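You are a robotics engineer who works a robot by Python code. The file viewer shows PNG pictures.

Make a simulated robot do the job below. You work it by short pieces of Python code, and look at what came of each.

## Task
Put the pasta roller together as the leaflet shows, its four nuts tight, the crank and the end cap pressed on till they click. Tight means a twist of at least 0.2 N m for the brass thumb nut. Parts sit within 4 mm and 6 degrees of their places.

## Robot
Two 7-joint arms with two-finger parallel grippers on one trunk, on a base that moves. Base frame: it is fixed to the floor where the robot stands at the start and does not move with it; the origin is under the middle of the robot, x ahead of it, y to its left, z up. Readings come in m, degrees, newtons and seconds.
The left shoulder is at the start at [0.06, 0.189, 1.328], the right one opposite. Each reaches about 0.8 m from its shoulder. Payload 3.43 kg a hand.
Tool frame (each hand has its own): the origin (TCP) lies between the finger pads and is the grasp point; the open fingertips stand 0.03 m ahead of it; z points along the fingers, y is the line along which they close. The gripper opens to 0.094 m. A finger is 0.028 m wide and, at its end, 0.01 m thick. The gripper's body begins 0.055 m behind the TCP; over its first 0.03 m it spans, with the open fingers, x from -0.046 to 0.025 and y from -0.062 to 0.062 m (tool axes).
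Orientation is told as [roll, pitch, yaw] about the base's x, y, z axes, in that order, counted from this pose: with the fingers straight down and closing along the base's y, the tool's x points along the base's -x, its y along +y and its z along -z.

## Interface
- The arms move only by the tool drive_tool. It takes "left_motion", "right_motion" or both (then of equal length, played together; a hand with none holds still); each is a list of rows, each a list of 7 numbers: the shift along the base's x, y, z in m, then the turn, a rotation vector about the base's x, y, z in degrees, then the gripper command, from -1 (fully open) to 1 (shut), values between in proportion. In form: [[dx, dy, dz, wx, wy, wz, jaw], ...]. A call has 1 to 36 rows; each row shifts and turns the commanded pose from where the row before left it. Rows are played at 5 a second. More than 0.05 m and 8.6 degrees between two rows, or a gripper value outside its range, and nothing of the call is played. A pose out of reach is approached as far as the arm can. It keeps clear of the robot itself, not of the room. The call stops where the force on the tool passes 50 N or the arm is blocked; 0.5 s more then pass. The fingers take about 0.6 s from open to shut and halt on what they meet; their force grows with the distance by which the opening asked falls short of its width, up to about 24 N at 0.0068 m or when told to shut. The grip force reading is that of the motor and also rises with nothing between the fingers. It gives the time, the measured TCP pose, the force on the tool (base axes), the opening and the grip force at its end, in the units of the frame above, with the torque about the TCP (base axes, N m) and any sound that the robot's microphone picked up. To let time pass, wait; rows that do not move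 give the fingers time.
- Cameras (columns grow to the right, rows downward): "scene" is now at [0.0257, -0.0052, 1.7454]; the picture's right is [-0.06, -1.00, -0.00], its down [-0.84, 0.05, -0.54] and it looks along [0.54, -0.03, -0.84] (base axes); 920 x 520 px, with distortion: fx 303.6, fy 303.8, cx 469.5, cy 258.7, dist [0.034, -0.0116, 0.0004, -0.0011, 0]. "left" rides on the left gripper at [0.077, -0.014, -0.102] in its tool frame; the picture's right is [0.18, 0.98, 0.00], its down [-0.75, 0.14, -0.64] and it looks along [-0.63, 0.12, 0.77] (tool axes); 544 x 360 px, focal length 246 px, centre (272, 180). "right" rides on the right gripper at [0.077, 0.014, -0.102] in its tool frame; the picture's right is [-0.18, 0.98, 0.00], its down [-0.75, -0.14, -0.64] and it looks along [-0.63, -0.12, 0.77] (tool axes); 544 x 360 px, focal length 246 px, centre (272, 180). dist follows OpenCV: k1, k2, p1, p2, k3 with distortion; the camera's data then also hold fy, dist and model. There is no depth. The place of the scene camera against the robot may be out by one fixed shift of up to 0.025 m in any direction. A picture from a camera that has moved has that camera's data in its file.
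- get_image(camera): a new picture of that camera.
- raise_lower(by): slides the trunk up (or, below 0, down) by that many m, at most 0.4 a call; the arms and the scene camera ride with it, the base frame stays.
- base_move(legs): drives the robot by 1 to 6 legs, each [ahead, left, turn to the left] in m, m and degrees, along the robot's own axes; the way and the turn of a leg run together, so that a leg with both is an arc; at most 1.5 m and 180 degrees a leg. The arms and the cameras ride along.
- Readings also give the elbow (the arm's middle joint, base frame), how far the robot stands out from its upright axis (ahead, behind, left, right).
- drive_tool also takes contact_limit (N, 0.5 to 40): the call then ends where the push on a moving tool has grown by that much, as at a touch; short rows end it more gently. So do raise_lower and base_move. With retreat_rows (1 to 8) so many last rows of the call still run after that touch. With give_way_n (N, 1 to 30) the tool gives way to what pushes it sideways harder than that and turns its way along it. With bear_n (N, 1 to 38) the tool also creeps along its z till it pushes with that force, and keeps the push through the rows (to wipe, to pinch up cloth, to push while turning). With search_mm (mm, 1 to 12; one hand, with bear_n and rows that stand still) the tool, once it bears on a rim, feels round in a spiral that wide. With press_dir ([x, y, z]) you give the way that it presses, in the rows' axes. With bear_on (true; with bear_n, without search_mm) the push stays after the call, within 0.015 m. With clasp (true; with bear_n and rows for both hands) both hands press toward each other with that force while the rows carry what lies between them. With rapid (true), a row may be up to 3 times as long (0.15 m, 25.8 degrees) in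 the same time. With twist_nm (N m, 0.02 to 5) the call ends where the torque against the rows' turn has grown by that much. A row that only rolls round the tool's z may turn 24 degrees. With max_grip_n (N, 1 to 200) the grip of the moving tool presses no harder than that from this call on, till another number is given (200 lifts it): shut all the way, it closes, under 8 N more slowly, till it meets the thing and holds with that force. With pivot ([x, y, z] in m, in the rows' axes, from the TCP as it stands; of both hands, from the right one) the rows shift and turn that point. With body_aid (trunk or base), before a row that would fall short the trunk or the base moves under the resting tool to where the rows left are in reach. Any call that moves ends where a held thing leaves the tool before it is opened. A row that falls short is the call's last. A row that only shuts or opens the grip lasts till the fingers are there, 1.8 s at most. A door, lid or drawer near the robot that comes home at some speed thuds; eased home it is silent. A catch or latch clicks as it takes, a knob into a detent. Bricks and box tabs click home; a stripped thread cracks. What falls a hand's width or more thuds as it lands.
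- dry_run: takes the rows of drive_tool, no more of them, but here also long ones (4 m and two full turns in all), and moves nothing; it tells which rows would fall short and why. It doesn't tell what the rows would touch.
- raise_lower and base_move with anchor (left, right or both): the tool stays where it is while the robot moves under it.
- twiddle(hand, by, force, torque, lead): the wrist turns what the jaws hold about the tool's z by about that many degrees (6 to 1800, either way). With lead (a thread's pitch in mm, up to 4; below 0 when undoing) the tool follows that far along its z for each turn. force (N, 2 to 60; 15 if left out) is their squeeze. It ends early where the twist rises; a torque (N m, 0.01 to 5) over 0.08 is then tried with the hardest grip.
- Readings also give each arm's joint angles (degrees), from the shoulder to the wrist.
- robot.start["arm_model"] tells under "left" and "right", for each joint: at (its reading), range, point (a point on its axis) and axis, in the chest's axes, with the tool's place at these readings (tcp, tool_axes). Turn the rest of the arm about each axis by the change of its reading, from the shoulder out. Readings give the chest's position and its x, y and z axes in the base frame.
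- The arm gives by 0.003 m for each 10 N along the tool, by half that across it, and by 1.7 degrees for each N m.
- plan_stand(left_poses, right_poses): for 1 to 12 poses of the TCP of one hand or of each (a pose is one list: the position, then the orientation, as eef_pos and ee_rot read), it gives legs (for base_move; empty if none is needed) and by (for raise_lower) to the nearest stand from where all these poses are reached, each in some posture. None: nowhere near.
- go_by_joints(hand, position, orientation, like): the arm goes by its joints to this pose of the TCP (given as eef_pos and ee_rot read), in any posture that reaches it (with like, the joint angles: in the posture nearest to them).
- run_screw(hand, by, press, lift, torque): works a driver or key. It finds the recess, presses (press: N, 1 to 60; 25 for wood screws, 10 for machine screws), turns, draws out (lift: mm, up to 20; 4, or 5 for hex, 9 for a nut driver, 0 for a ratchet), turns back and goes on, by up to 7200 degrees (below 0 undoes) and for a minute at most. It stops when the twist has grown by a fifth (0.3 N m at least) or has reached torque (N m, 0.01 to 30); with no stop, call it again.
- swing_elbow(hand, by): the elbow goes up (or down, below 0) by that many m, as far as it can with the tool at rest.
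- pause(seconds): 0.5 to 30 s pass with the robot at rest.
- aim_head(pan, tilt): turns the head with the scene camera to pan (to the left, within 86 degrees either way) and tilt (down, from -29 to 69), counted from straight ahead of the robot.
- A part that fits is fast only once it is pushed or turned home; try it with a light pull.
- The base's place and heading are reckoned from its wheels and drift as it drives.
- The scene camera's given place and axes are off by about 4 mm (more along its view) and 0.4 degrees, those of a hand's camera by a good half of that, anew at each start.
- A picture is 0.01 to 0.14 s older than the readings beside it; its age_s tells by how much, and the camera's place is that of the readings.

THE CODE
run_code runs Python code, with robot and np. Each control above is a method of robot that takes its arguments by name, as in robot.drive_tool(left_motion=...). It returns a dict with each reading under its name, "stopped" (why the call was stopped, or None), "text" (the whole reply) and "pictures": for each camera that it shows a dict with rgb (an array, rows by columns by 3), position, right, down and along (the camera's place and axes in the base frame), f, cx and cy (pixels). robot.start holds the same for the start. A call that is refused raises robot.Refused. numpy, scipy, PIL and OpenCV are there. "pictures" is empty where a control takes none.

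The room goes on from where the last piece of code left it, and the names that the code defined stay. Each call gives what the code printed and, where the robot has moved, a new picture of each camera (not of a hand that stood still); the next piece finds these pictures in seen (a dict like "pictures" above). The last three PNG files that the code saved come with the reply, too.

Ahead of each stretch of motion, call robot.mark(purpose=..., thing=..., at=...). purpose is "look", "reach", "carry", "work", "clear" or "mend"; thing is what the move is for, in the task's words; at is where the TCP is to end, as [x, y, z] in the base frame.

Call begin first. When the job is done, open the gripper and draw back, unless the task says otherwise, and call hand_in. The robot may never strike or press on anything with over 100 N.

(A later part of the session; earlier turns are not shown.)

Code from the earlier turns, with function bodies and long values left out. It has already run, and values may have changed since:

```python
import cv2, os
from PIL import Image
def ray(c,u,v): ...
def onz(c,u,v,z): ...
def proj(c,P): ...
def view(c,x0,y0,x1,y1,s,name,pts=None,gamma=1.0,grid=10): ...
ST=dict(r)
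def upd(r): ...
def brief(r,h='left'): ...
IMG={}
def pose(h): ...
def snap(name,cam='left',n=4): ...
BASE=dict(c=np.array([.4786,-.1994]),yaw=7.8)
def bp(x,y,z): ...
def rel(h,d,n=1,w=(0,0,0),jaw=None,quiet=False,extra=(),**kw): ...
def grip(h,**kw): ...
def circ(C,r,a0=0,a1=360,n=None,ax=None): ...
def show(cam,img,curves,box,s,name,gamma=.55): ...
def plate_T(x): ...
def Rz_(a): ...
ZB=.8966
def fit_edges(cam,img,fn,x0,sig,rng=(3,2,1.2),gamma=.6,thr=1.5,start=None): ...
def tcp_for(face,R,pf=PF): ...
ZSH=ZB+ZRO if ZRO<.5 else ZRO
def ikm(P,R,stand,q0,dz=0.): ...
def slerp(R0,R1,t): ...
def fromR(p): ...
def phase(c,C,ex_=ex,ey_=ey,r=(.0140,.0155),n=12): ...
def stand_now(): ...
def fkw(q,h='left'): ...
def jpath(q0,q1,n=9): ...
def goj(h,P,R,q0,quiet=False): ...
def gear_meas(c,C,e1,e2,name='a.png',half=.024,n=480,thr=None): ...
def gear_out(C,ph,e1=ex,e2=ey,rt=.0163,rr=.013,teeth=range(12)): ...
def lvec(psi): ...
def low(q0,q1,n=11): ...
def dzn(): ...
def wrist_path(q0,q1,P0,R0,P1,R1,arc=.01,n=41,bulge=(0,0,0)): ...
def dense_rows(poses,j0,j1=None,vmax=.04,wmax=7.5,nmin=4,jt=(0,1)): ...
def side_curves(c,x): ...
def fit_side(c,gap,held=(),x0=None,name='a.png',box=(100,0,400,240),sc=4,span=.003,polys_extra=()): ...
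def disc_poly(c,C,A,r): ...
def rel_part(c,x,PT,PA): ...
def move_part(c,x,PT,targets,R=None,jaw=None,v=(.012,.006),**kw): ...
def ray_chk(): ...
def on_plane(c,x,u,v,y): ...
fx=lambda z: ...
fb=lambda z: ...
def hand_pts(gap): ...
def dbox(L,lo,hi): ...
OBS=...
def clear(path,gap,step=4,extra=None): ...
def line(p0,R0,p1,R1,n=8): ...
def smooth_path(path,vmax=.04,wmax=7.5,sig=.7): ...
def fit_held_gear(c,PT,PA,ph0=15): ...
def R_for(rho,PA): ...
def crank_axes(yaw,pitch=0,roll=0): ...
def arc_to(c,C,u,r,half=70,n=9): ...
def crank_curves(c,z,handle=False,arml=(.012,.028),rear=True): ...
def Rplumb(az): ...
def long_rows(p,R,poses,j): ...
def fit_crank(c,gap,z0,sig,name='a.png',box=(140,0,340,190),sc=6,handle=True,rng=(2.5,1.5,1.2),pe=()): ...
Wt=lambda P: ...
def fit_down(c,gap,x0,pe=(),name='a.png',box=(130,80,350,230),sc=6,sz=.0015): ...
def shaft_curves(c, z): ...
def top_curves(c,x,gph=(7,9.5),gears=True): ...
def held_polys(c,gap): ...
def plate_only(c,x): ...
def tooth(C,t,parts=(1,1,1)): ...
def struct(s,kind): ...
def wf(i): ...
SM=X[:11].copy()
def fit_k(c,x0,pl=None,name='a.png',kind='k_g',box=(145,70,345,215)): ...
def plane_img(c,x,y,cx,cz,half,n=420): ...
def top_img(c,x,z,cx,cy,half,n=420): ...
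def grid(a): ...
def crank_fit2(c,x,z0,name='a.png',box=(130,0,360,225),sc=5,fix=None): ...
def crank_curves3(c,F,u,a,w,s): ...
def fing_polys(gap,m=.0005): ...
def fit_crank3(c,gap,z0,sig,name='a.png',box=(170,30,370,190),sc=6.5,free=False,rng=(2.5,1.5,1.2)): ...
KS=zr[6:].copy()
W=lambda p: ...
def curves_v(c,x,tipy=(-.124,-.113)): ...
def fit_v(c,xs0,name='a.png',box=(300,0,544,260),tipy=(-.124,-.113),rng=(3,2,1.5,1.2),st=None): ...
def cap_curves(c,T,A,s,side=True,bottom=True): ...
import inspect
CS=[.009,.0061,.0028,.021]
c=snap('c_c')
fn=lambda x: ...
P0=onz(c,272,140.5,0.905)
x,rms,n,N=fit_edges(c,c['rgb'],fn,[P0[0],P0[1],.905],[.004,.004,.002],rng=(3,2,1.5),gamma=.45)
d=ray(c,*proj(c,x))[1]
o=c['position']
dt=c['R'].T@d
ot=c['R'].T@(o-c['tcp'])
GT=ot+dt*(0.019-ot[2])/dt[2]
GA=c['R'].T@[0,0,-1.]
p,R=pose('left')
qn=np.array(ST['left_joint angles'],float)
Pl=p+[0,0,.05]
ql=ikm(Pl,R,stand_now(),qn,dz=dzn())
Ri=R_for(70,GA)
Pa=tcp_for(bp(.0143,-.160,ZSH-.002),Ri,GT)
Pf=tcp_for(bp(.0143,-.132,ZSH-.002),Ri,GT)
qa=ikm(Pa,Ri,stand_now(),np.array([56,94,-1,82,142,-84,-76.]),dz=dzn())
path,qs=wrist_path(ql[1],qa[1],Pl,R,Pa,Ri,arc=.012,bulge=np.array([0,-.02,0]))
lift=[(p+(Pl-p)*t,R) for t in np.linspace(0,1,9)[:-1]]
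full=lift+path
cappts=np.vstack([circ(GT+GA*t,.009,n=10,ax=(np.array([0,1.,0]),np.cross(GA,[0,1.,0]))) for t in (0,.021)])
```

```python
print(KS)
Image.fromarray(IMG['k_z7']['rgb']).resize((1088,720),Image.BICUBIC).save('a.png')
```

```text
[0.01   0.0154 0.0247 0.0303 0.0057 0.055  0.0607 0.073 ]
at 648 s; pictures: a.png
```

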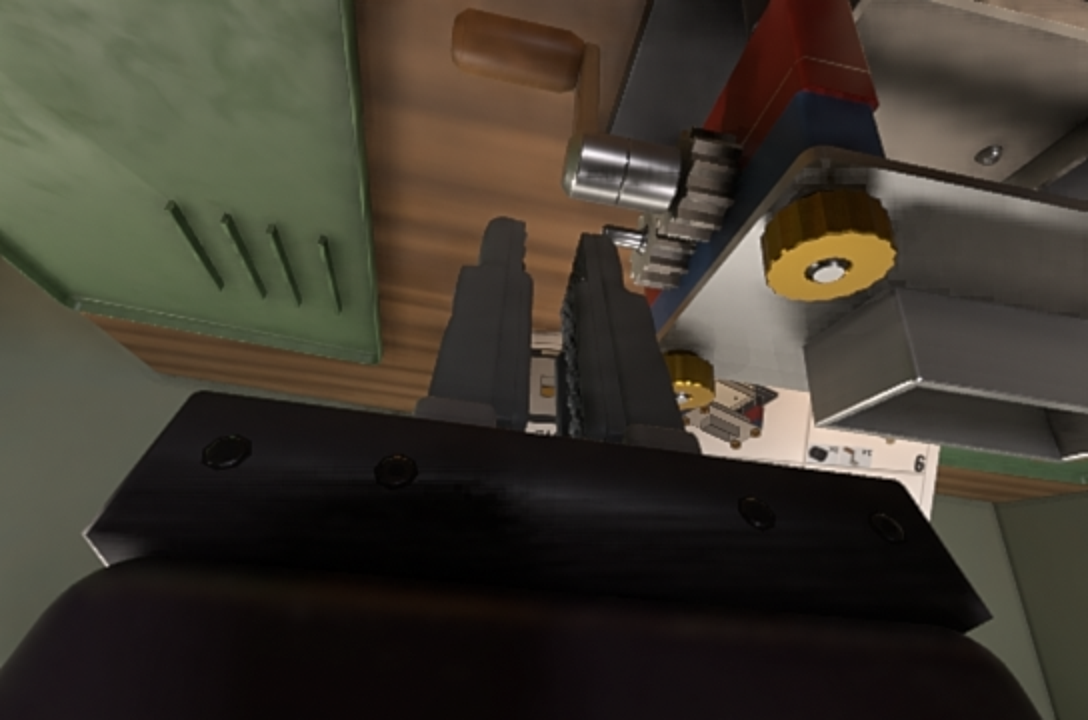

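```python
def hand_dense(gap):
    g=gap/2;P=[]
    for s in(-1,1):
        for z in np.arange(.03,-.056,-.004):
            t=.01 if z>.003 else .017
            P+=[[x,s*y,z] for x in np.linspace(-.014,.014,8) for y in(g,g+t/2,g+t)]
    P+=[[x,y,z] for x in np.linspace(-.046,.025,10) for y in np.linspace(-.062,.062,17) for z in(-.055,-.07,-.085)]
    P+=[[x,y,z] for x in np.linspace(.025,.10,8) for y in np.linspace(-.04,.015,6) for z in(-.088,-.105,-.125)]
    return np.vstack([P,hand_pts(gap)])
def dcyl(L,cx,cz,r,y0,y1):
    dr=np.hypot(L[:,0]-cx,L[:,2]-cz)-r;dy=np.maximum(y0-L[:,1],L[:,1]-y1)
    return np.where((dr>0)&(dy>0),np.hypot(dr,dy),np.maximum(dr,dy))
def clear2(path,gap,extra=None,step=3,ang=9,dz=0.):
    H=hand_dense(gap);H=H if extra is None else np.vstack([H,extra]);s,c_=np.sin(np.radians(ang)),np.cos(np.radians(ang))
    for i in list(range(0,len(path)-1,step))+[len(path)-1]:
        p,R=path[i];L=(p+H@R.T-bp(0,0,ZB+dz))@Rz_(BASE['yaw']);Lh=L[:len(hand_dense(gap))]
        arm=min(dcyl(L,-.0158+s*t,.0738-c_*t,.0062,-.142,-.135).min() for t in np.arange(0,.06,.005))
        print(i,p.round(3),'hub %.1f arm %.1f handle %.1f gearF %.1f gearB %.1f'%tuple(1e3*np.array([dcyl(L,-.0158,.0738,.01,-.142,-.111).min(),arm,dcyl(L,-.0158+s*.055,.0738-c_*.055,.01,-.186,-.141).min(),dcyl(Lh,-.0158,.0738,.0175,-.109,-.095).min(),dcyl(Lh,.0145,.074,.0175,-.109,-.095).min()])),'plate',int(1e3*dbox(L,*OBS['plate']).min()),'frame',int(1e3*dbox(L,*OBS['frame']).min()))
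clear2(full[27:],.017,cappts,dz=-.002)
clear2([(Pf,Ri)],.017,cappts,dz=-.002);clear2([(Pf,Ri)],.028,None,dz=-.002)
for rho in (50,60,80,90):
    Rr=R_for(rho,GA);Pq=tcp_for(bp(.0143,-.132,ZSH-.002),Rr,GT);print(rho,ikm(Pq,Rr,stand_now(),qa[1],dz=dzn())[1].round(0));clear2([(Pq,Rr)],.028,None,dz=-.002)
```

```text
0 [ 0.497 -0.485  0.983] hub 104.4 arm 104.6 handle 72.5 gearF 137.4 gearB 138.5 plate 144 frame 147
3 [ 0.501 -0.472  0.984] hub 89.3 arm 89.3 handle 60.7 gearF 122.3 gearB 123.2 plate 132 frame 132
6 [ 0.505 -0.458  0.983] hub 74.4 arm 74.5 handle 50.6 gearF 107.4 gearB 107.8 plate 119 frame 117
9 [ 0.51  -0.444  0.982] hub 60.2 arm 60.6 handle 43.8 gearF 92.9 gearB 93.1 plate 108 frame 102
12 [ 0.514 -0.428  0.981] hub 47.0 arm 47.9 handle 32.1 gearF 79.1 gearB 79.3 plate 96 frame 86
15 [ 0.518 -0.412  0.979] hub 32.9 arm 35.2 handle 28.2 gearF 66.5 gearB 65.4 plate 85 frame 69
18 [ 0.522 -0.395  0.977] hub 19.1 arm 22.3 handle 27.6 gearF 53.4 gearB 48.6 plate 73 frame 53
21 [ 0.526 -0.377  0.974] hub 11.3 arm 14.7 handle 25.5 gearF 38.3 gearB 32.6 plate 63 frame 39
0 [ 0.523 -0.349  0.974] hub 3.8 arm 10.3 handle 28.6 gearF 14.4 gearB 4.6 plate 52 frame 11
0 [ 0.523 -0.349  0.974] hub 4.5 arm 10.8 handle 25.2 gearF 14.6 gearB 4.6 plate 47 frame 14
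50 [ 60.  80.  13.  88. 133. -70. -54.]
0 [ 0.521 -0.349  0.977] hub -1.3 arm 5.8 handle 30.2 gearF 11.9 gearB 4.6 plate 47 frame 14
60 [ 61.  83.  12.  83. 135. -76. -65.]
0 [ 0.522 -0.349  0.976] hub 1.7 arm 8.3 handle 27.2 gearF 13.3 gearB 4.6 plate 47 frame 14
80 [ 61.  93.  10.  72. 138. -89. -85.]
0 [ 0.523 -0.349  0.971] hub 7.8 arm 11.5 handle 24.0 gearF 16.0 gearB 4.6 plate 49 frame 14
90 [ 61.  98.   8.  67. 138. -95. -95.]
0 [ 0.524 -0.349  0.969] hub 10.2 arm 8.1 handle 22.1 gearF 17.1 gearB 4.6 plate 46 frame 14
at 648 s; pictures: none, as the robot has not moved
```

```python
am=robot.start['arm_model']['left']
print([j['range'] for j in am['joints']] if isinstance(am,dict) and 'joints' in am else am.keys())
for rho in (70,76):
    Ri=R_for(rho,GA);Pa=tcp_for(bp(.0143,-.160,ZSH-.002),Ri,GT);Pf=tcp_for(bp(.0143,-.130,ZSH-.002),Ri,GT)
    qa=ikm(Pa,Ri,stand_now(),np.array([56,94,-1,82,142,-84,-76.]),dz=dzn())
    path,qs=wrist_path(ql[1],qa[1],Pl,R,Pa,Ri,arc=.012,bulge=np.array([0,-.02,0]))
    full=smooth_path(lift+path);rows=dense_rows(full,1)
    print(rho,len(rows),qa[1].round(0))
    print(robot.dry_run(left_motion=rows+[[*map(float,Pf-Pa),0,0,0,1]])['text'][:600])
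    clear2([(Pf,Ri)],.017,cappts,dz=-.002)
```

```text
dict_keys(['at', 'range', 'point', 'axis', 'slides', 'tcp', 'tool_axes'])
70 22 [ 57.  88.  11.  75. 141. -84. -76.]
every row is in reach
0 [ 0.523 -0.347  0.974] hub 3.8 arm 11.1 handle 29.3 gearF 12.7 gearB 2.6 plate 52 frame 9
76 22 [ 57.  91.  10.  72. 142. -88. -82.]
every row is in reach
0 [ 0.523 -0.347  0.972] hub 4.7 arm 11.9 handle 29.1 gearF 13.2 gearB 2.6 plate 53 frame 9
at 648 s; pictures: scene
```

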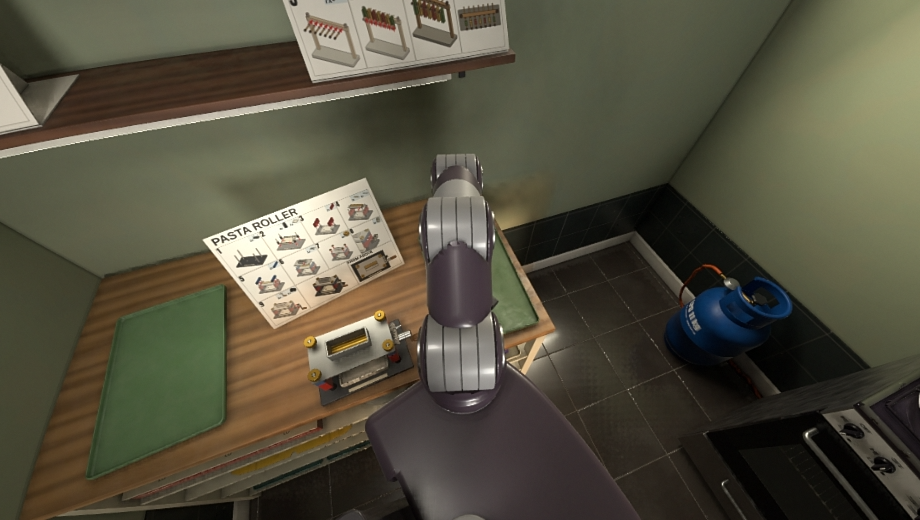

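```python
print(np.array(am['range']).round(0).tolist())
Ri=R_for(74,GA);Pa=tcp_for(bp(.0148,-.161,ZSH-.002),Ri,GT)
qa=ikm(Pa,Ri,stand_now(),np.array([56,94,-1,82,142,-84,-76.]),dz=dzn())
p,R=pose('left');Pl=p+[0,0,.05];lift=[(p+(Pl-p)*t,R) for t in np.linspace(0,1,9)[:-1]]
path,qs=wrist_path(ql[1],qa[1],Pl,R,Pa,Ri,arc=.012,bulge=np.array([0,-.02,0]))
full=smooth_path(lift+path);rows=dense_rows(full,1,vmax=.03,wmax=7)
assert 'every row is in reach' in robot.dry_run(left_motion=rows)['text']
print(len(rows),np.round(rows[:4],4).tolist())
robot.mark(purpose='carry',thing='end cap',at=[float(v) for v in Pa])
r=upd(robot.drive_tool(left_motion=rows));brief(r)
c=snap('c_d');print(c['tcp'],Pa)
view(c,150,30,400,240,4,'a.png',gamma=.6)
```

```text
[[-129.0, 129.0], [-18.0, 155.0], [-26.0, 95.0], [2.0, 147.0], [-164.0, 164.0], [-115.0, 55.0], [-172.0, 172.0]]
24 [[0.0, 0.0001, 0.0087, 0.0184, -0.046, 0.017, 1.0], [0.0004, 0.0007, 0.0204, 0.2729, -0.6377, 0.2038, 1.0], [0.0032, 0.0055, 0.0221, 2.3985, -4.6952, 0.8489, 1.0], [0.004, 0.0072, 0.0047, 3.7941, -5.5908, -0.3883, 1.0]]
stop: None | t 653.2 | pos [0.5288, -0.3769, 0.9718] rot [81.4, -13.8, 38.7] F [-0.3, 0.2, 0.8] T [-0.05, 0.0, 0.0] gap 0.0171 gf 24.1 q [56.6, 102.1, -14.9, 87.0, 141.7, -86.1, -79.7]
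   > left joints allow a turn about the tool's z of: [90.0, -250.0]
[ 0.5286 -0.3758  0.9725] [ 0.5272 -0.3776  0.9727]
at 653 s; pictures: scene, left, a.png
```

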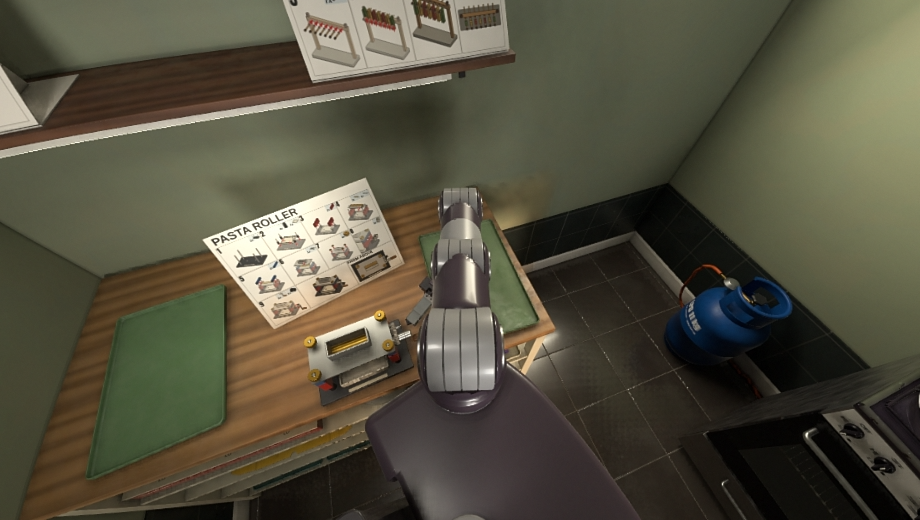

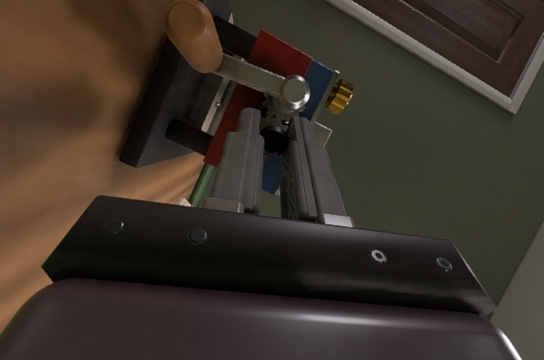

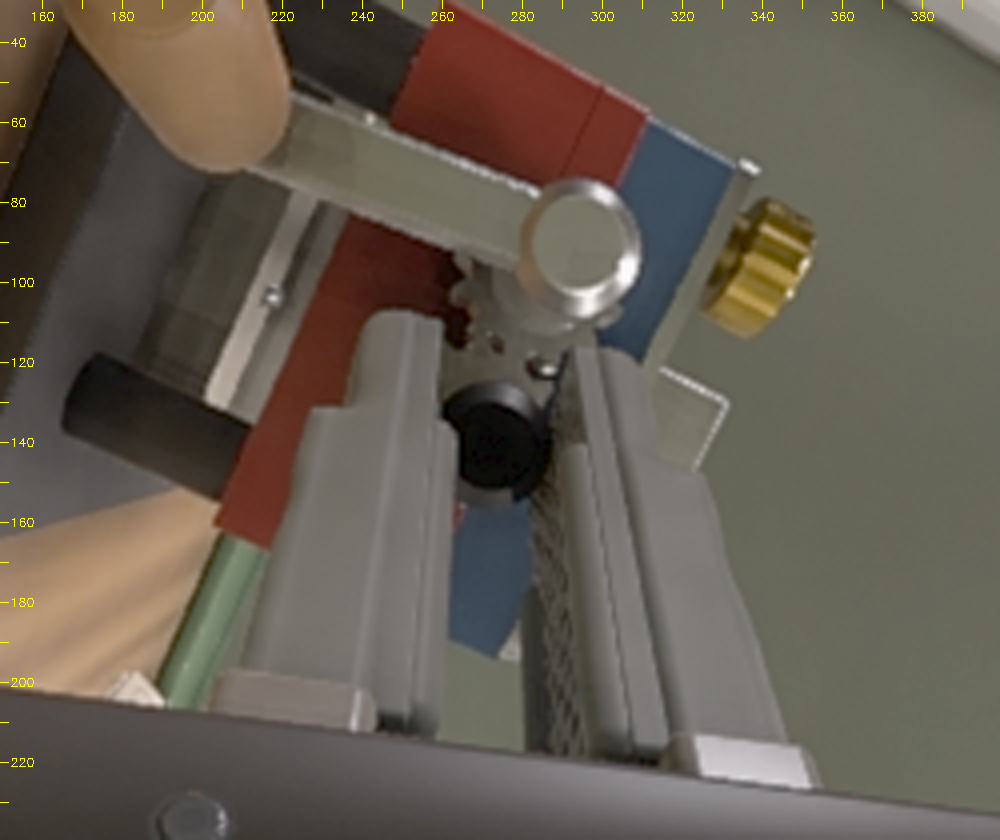

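```python
print(SM)
def crank_polys(c,x,ang=6):
    O,R=plate_T(x);s,c_=np.sin(np.radians(ang)),np.cos(np.radians(ang));W=lambda q:O+R@np.array(q)
    hull=lambda P:cv2.convexHull(np.float32(P))[:,0]
    cyl=lambda cx,cz,r,y0,y1:hull(np.vstack([disc_poly(c,W([cx,y,cz]),R[:,1],r) for y in(y0,y1)]))
    hub=cyl(-.0158,.0738,.012,-.142,-.11);han=cyl(-.0158+s*.055,.0738-c_*.055,.013,-.186,-.14)
    arm=hull(np.vstack([disc_poly(c,W([-.0158+s*t,y,.0738-c_*t]),R[:,1],.009) for y in(-.142,-.135) for t in(0,.055)]))
    gears=[cyl(a,.074,.0195,-.11,-.095) for a in(-.0158,.0145)]
    return [hub,han,arm]+gears
x0=np.array([*BASE['c'],BASE['yaw'],ZB-.002,0,0])
pl=crank_polys(c,x0)+[disc_poly(c,c['tcp']+c['R']@GT,c['R']@GA,.011)]
xs=fit_side(c,.0171,x0=x0,polys_extra=pl,box=(110,0,380,220),sc=4)
rel_part(c,xs,GT,GA)
O,Rp_=plate_T(xs);print('cam in plate',(Rp_.T@(c['position']-O)*1e3).round(1))
```

```text
[ 0.0541  0.0007 -0.0557 -0.0158  0.0738  5.9626  0.0145  0.074   7.4439 -0.1098 -0.11  ]
side [ 478.28 -207.27    6.65  894.06   -0.66    0.71] 0.41 85 87
part face (plate mm) [  17.27 -159.39   73.41] axis lean x,z deg [0.11 0.55]
cam in plate [  22.3 -296.6   59.8]
at 653 s; pictures: a.png
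```

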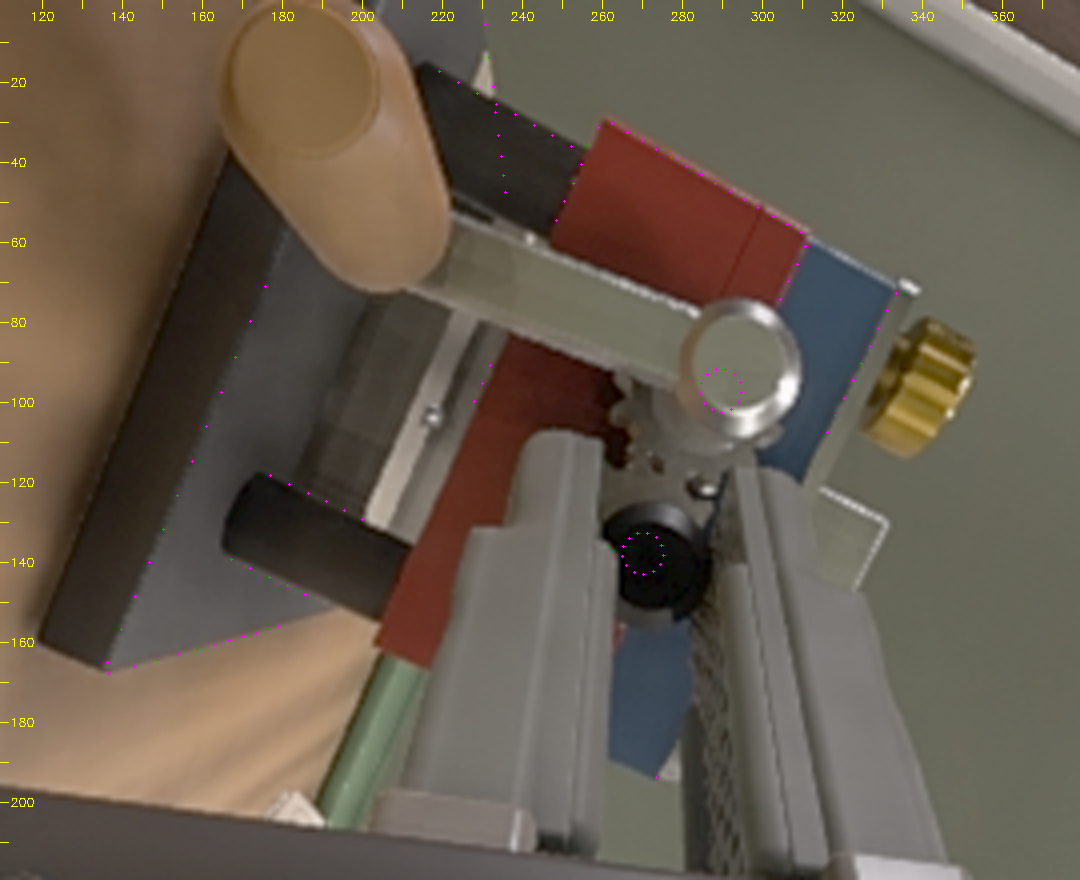

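```python
def plate_circ_fit(c,xs,cx,cz,y,radii,name=None,box=None,rng=(3,2,1.3),arc=None,freer=True):
    O,R=plate_T(xs)
    def fn(z):
        return [circ(O+R@np.array([z[0],y+dy,z[1]]),r+z[2+i],n=36,ax=(R[:,0],R[:,2])) for i,(r,dy) in enumerate(radii)]
    z,rms,n,N=fit_edges(c,c['rgb'],fn,[cx,cz]+[0]*len(radii),[.003,.003]+[.0004]*len(radii),rng=rng,thr=.8)
    print('circ',(z*1e3).round(2),round(rms,2),n,N)
    if name: show(c,c['rgb'],fn(z),box,10,name,gamma=.7)
    return z
print(on_plane(c,xs,294.3,91,-.1413)*1e3, on_plane(c,xs,185.5,19,-.184)*1e3, on_plane(c,xs,272,140.3,-.1594)*1e3)
h0=on_plane(c,xs,294.3,91,-.1413);zh=plate_circ_fit(c,xs,h0[0],h0[2],-.1413,[(.0078,0)],'a.png',(255,65,325,170))
e0=on_plane(c,xs,185.5,19,-.184);ze=plate_circ_fit(c,xs,e0[0],e0[2],-.184,[(.007,0)],'b.png',(155,0,230,75))
print('crank angle',np.degrees(np.arctan2(ze[0]-zh[0],zh[1]-ze[1])),'len',np.hypot(*(ze[:2]-zh[:2]))*1e3)
T0=c['tcp']+c['R']@GT
show(c,c['rgb'],cap_curves(c,T0,c['R']@GA,CS),(245,105,305,170),12,'c.png',gamma=.5)
```

```text
[ -16.3187 -141.3      74.2068] [ -10.1589 -184.       17.4967] [  17.1947 -159.4      73.2229]
circ [-17.27  75.14   0.47] 0.51 31 36
circ [-9.96 18.01  0.29] 0.53 33 36
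crank angle 7.292511370317333 len 57.590659641521924
at 653 s; pictures: a.png, b.png, c.png
```

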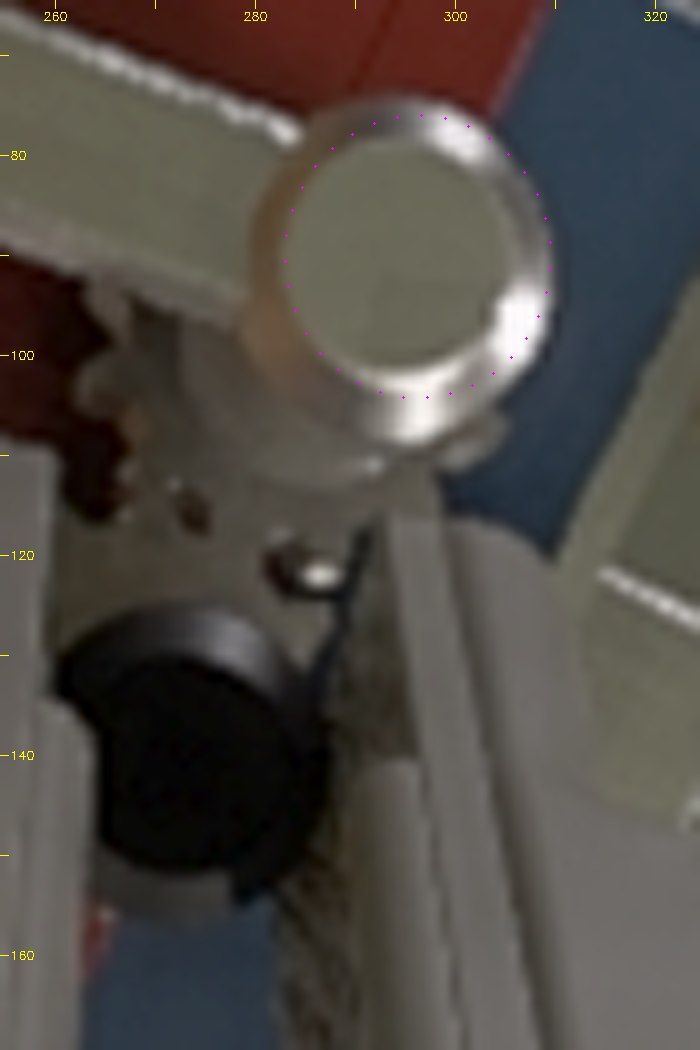

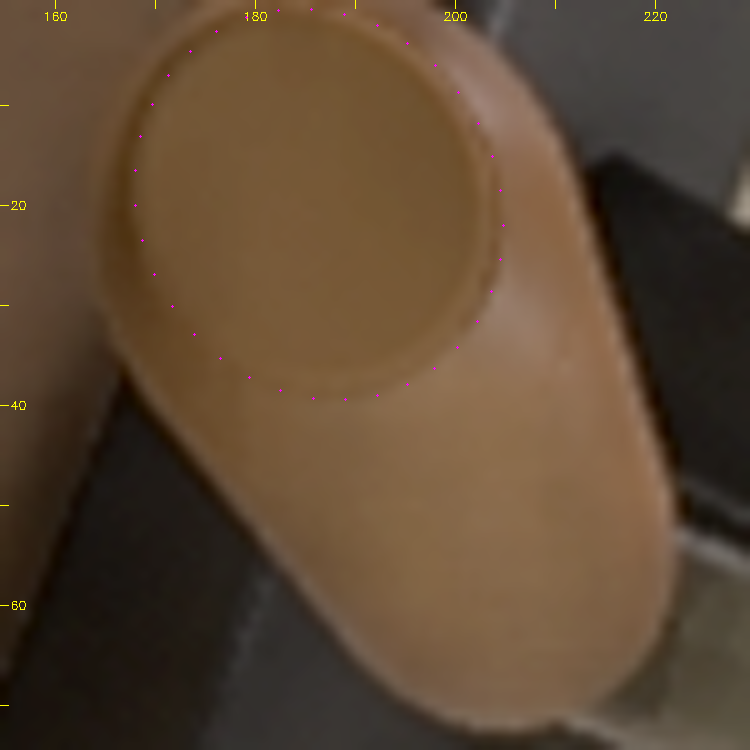

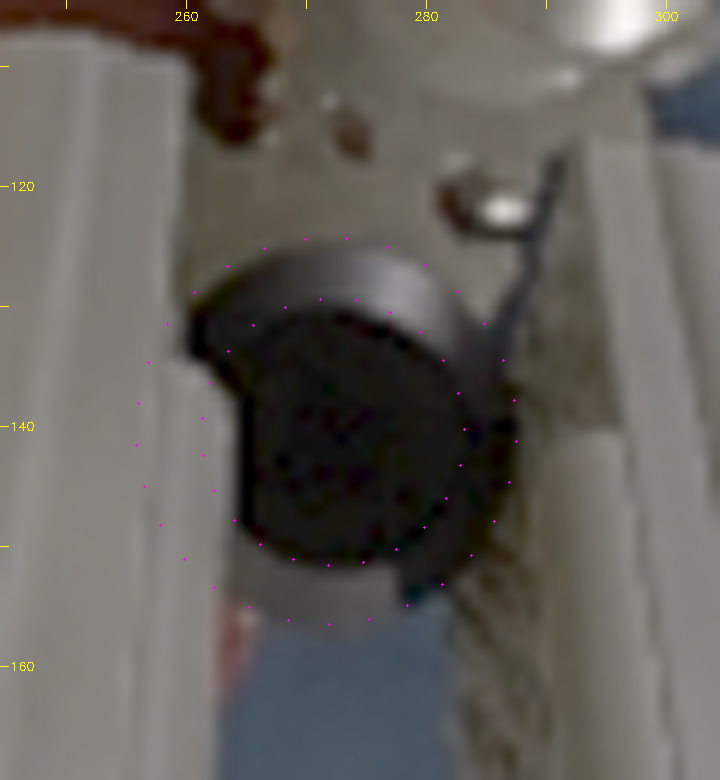

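```python
def cap_in_hand(c,GT,name='c.png'):
    A=c['R']@GA;e1=c['R'][:,1];e2=np.cross(A,e1);T0=c['tcp']+c['R']@GT
    def fn(z):
        T=T0+e1*z[0]+e2*z[1];o=[]
        for r,d in((.0061+z[2],0),(.009+z[3],.0028)):
            for a0,a1 in((55,125),(235,290)):
                a=np.radians(np.linspace(a0,a1,9));o.append(T+A*d+r*(np.outer(np.cos(a),e1)+np.outer(np.sin(a),e2)))
        return o
    z,rms,n,N=fit_edges(c,c['rgb'],fn,[0,0,0,0],[.0003,.002,.0002,.0002],rng=(2,1.5,1.1),gamma=.5,thr=.7)
    print('cap',(z*1e3).round(2),round(rms,2),n,N)
    if name: show(c,c['rgb'],fn(z),(245,110,300,170),12,name,gamma=.5)
    return c['R'].T@(T0+e1*z[0]+e2*z[1]-c['tcp'])
GT2=cap_in_hand(c,GT);print(GT2*1e3);rel_part(c,xs,GT2,GA)
print('hub flat',on_plane(c,xs,294.2,89.9,-.1413)*1e3,'hub rim',on_plane(c,xs,294.5,91.5,-.1385)*1e3,'handle',on_plane(c,xs,186,19.4,-.184)*1e3)
robot.mark(purpose='carry',thing='end cap',at=[float(v) for v in tcp_for(bp(.0138,-.149,ZSH-.002),Ri,GT2)])
r=move_part(c,xs,GT2,[(.0139,-.149,.0740)],v=(.006,),contact_limit=4)
c=snap('c_e')
pl=crank_polys(c,xs)+[disc_poly(c,c['tcp']+c['R']@GT,c['R']@GA,.011)]
xs=fit_side(c,.0171,x0=xs,polys_extra=pl,box=(110,0,380,220),sc=4)
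rel_part(c,xs,GT2,GA)
view(c,235,60,335,180,8,'b.png',gamma=.6)
```

```text
cap [ 0.11  0.28 -0.1  -0.08] 0.18 35 36
[ 3.1471  0.0188 18.8539]
part face (plate mm) [  17.51 -159.4    73.59] axis lean x,z deg [0.11 0.55]
hub flat [ -16.8643 -141.3      73.8592] hub rim [ -16.8075 -138.5      74.7145] handle [ -10.1162 -184.       17.7291]
stop: None | t 654.1 | pos [0.523, -0.3675, 0.973] rot [81.3, -13.7, 38.8] F [-0.1, -0.1, 0.4] T [-0.01, 0.03, 0.03] gap 0.0171 gf 24.1 q [57.9, 101.4, -14.2, 88.8, 140.4, -84.7, -78.7]
   > left joints allow a turn about the tool's z of: [90.0, -250.0]
side [ 478.95 -208.15    6.42  894.05   -0.69    0.72] 0.42 86 87
part face (plate mm) [  13.27 -149.     74.48] axis lean x,z deg [-0.08  0.72]
at 654 s; pictures: scene, left, c.png, a.png, b.png
```

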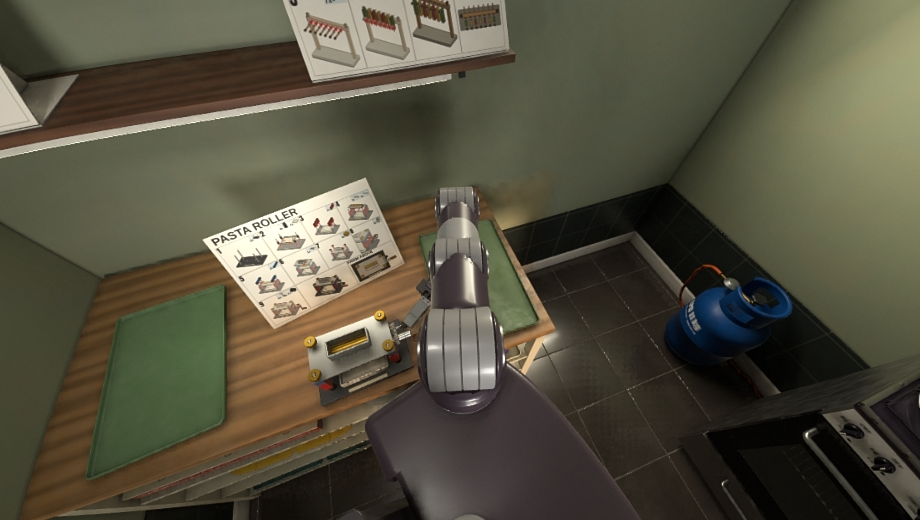

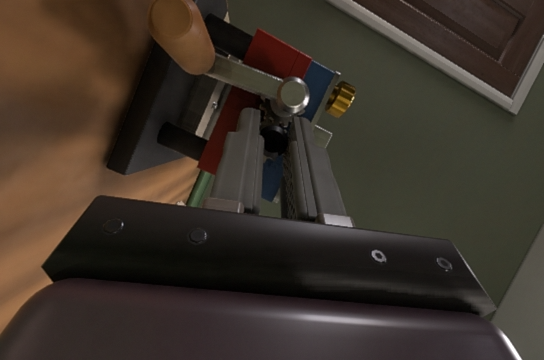

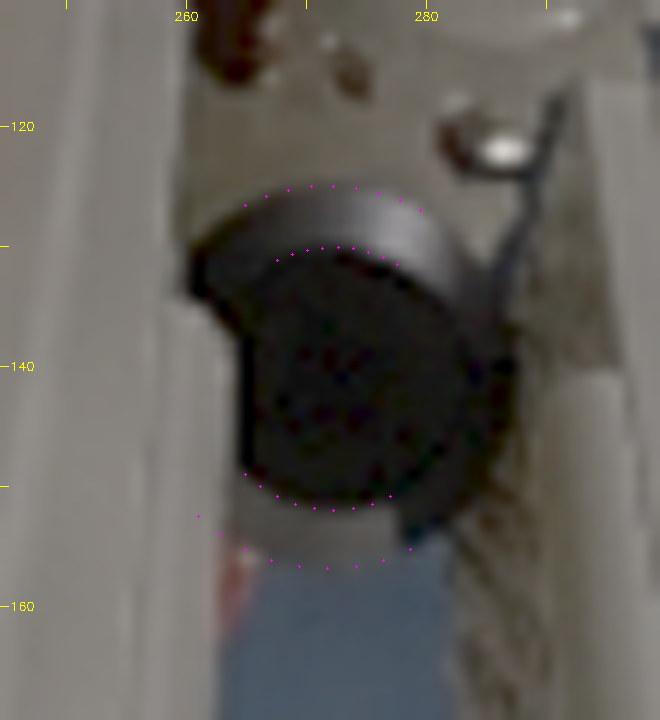

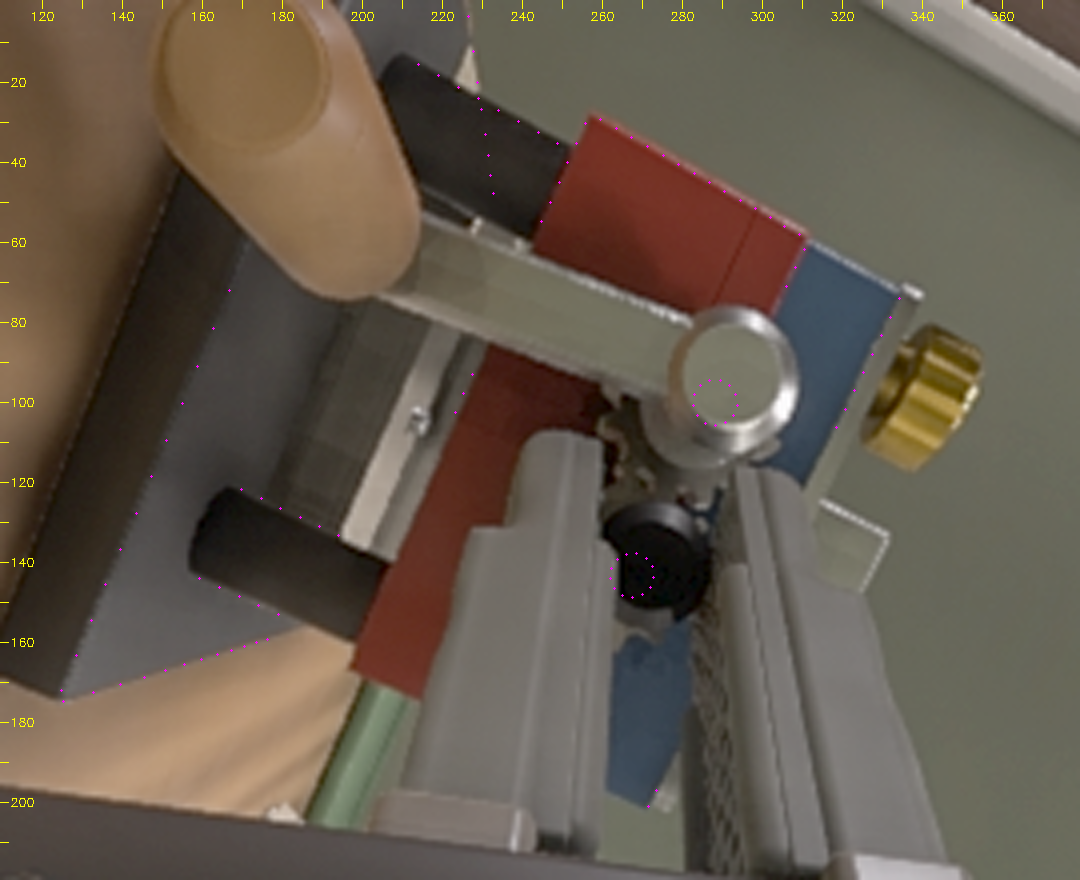

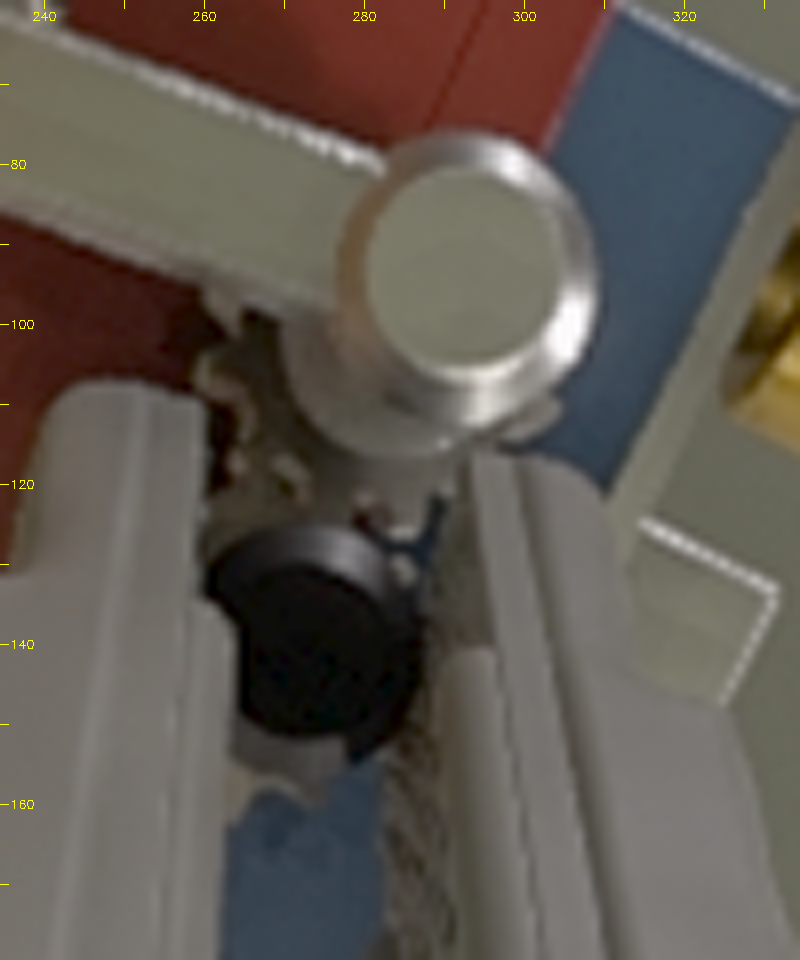

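```python
print('hub flat',on_plane(c,xs,292.3,92.7,-.1413)*1e3)
robot.mark(purpose='work',thing='end cap',at=[float(v) for v in tcp_for(bp(.0138,-.132,ZSH-.002),Ri,GT2)])
r=move_part(c,xs,GT2,[(.0138,-.1478,.0738),(.0138,-.131,.0738)],v=(.002,.003),contact_limit=4)
def side_now(name,box=(235,60,335,180)):
    global c,xs
    c=snap(name)
    pl=crank_polys(c,xs)+[disc_poly(c,c['tcp']+c['R']@GT2,c['R']@GA,.011)]
    xs=fit_side(c,c.get('gap') or ST['left_finger_gap'],x0=xs,polys_extra=pl,box=(110,0,380,220),sc=4)
    out=rel_part(c,xs,GT2,GA)
    view(c,*box,8,'b.png',gamma=.6);return out
side_now('c_f')
print('F plate',(Rz_(BASE['yaw']).T@np.array(ST['left_contact_force'])).round(1))
```

```text
hub flat [ -16.663  -141.3      73.5262]
stop: None | t 656.0 | pos [0.5223, -0.3493, 0.9723] rot [81.5, -13.8, 38.9] F [0.0, -1.9, 0.6] T [0.01, 0.03, 0.03] gap 0.0171 gf 24.3 q [60.6, 101.0, -13.6, 89.5, 137.7, -83.9, -78.2]
   > left joints allow a turn about the tool's z of: [90.0, -250.0]
side [ 478.56 -210.06    6.25  894.11   -1.18    0.59] 0.47 86 88
part face (plate mm) [  14.64 -131.32   73.36] axis lean x,z deg [-0.4   1.18]
F plate [-0.2 -1.9  0.6]
at 656 s; pictures: scene, left, a.png, b.png
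```

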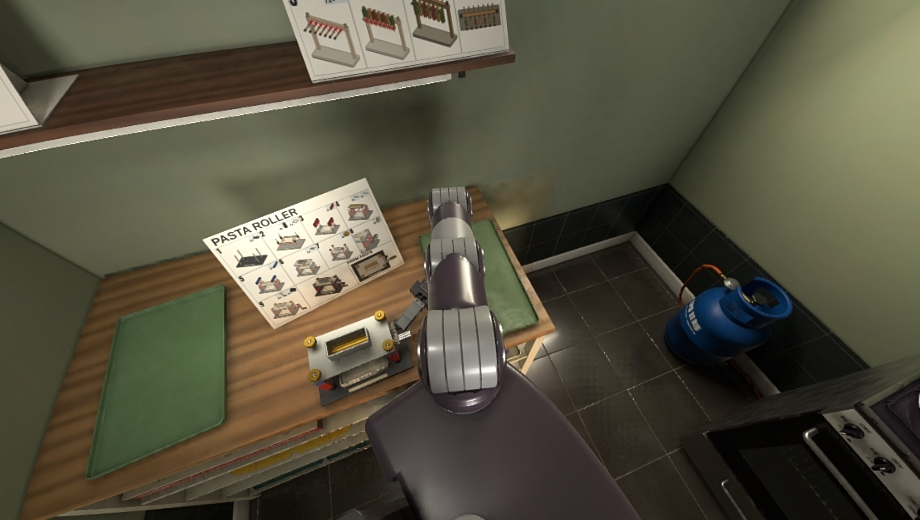

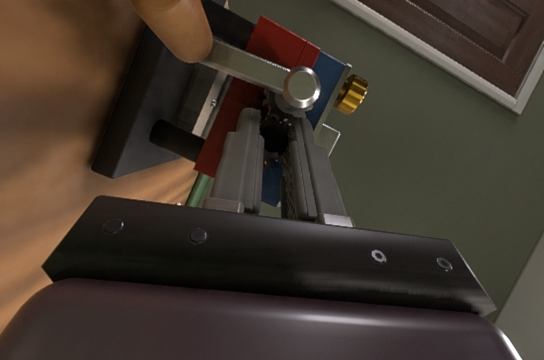

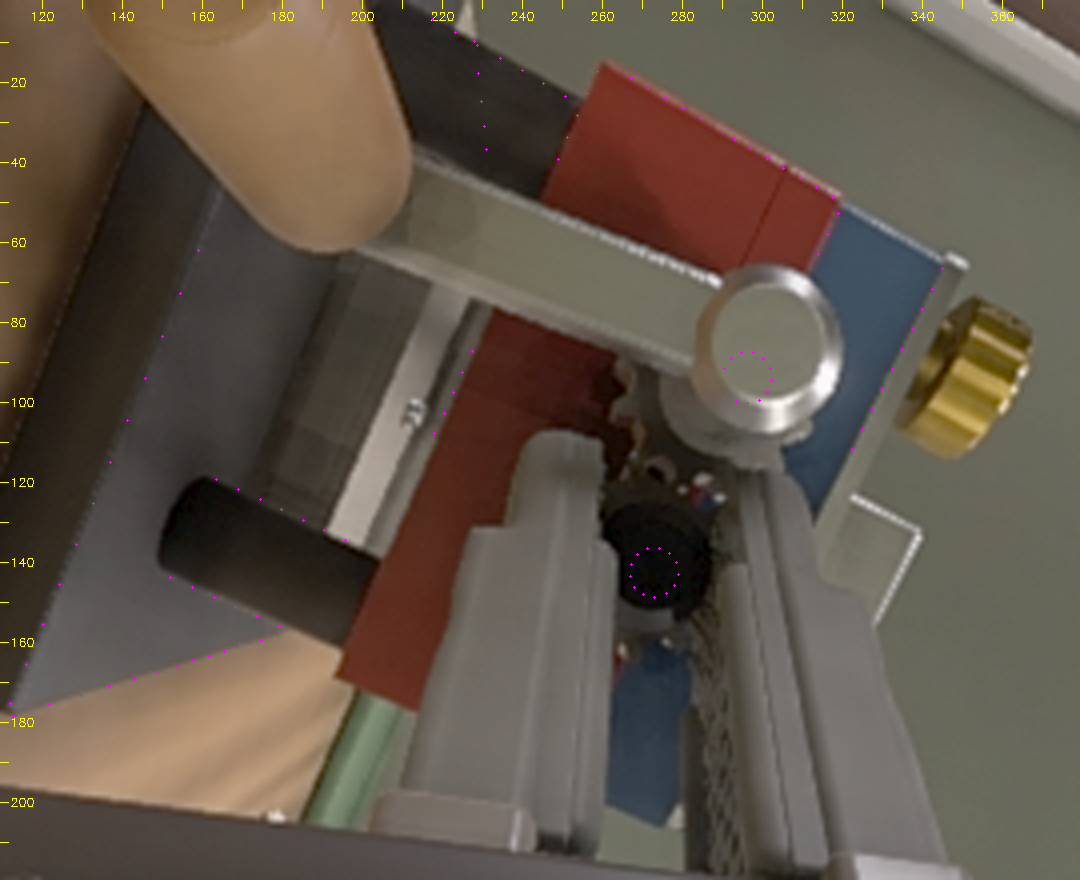

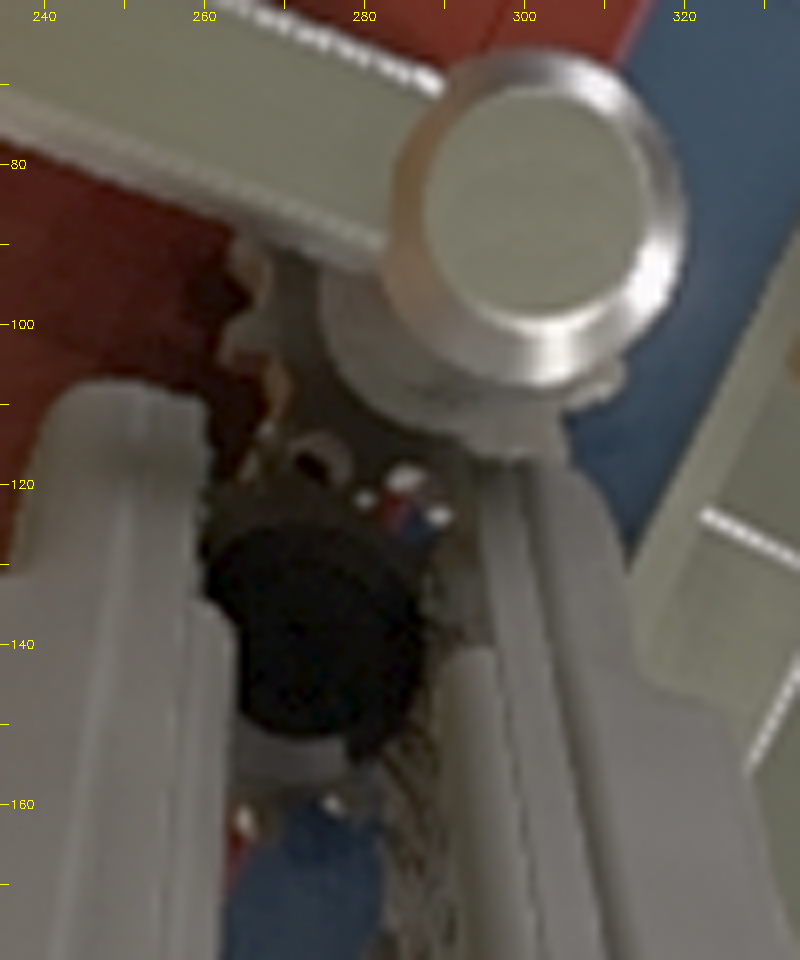

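```python
AXp=Rz_(6.8)@np.array([0,1.,0])
r=rel('left',AXp*.009,n=9,contact_limit=10)
print(r.get('heard'))
side_now('c_g')
print('F plate',(Rz_(BASE['yaw']).T@np.array(ST['left_contact_force'])).round(1))
```

```text
stop: stopped in row 7 (left hand): the force on the tool changed by as much as was asked; the commanded pose now lies on the row's line, as far along as the tool got | t 657.9 | pos [0.5206, -0.3495, 0.9728] rot [81.5, -13.9, 38.9] F [1.4, -2.1, 1.9] T [0.05, -0.01, 0.09] gap 0.017 gf 23.6 q [60.8, 101.0, -13.4, 89.4, 137.6, -83.9, -78.1]
   > left joints allow a turn about the tool's z of: [90.0, -250.0]
   > heard: snap
   > stopped in row 7 (left hand): the force on the tool changed by as much as was asked; the commanded pose now lies on the row's line, as far along as the tool got
snap
side [ 479.44 -209.31    5.91  892.93   -1.42    0.54] 0.51 86 86
part face (plate mm) [  14.77 -130.21   73.27] axis lean x,z deg [-0.64  1.52]
F plate [ 1.1 -2.3  1.9]
at 658 s; pictures: scene, a.png, b.png
```

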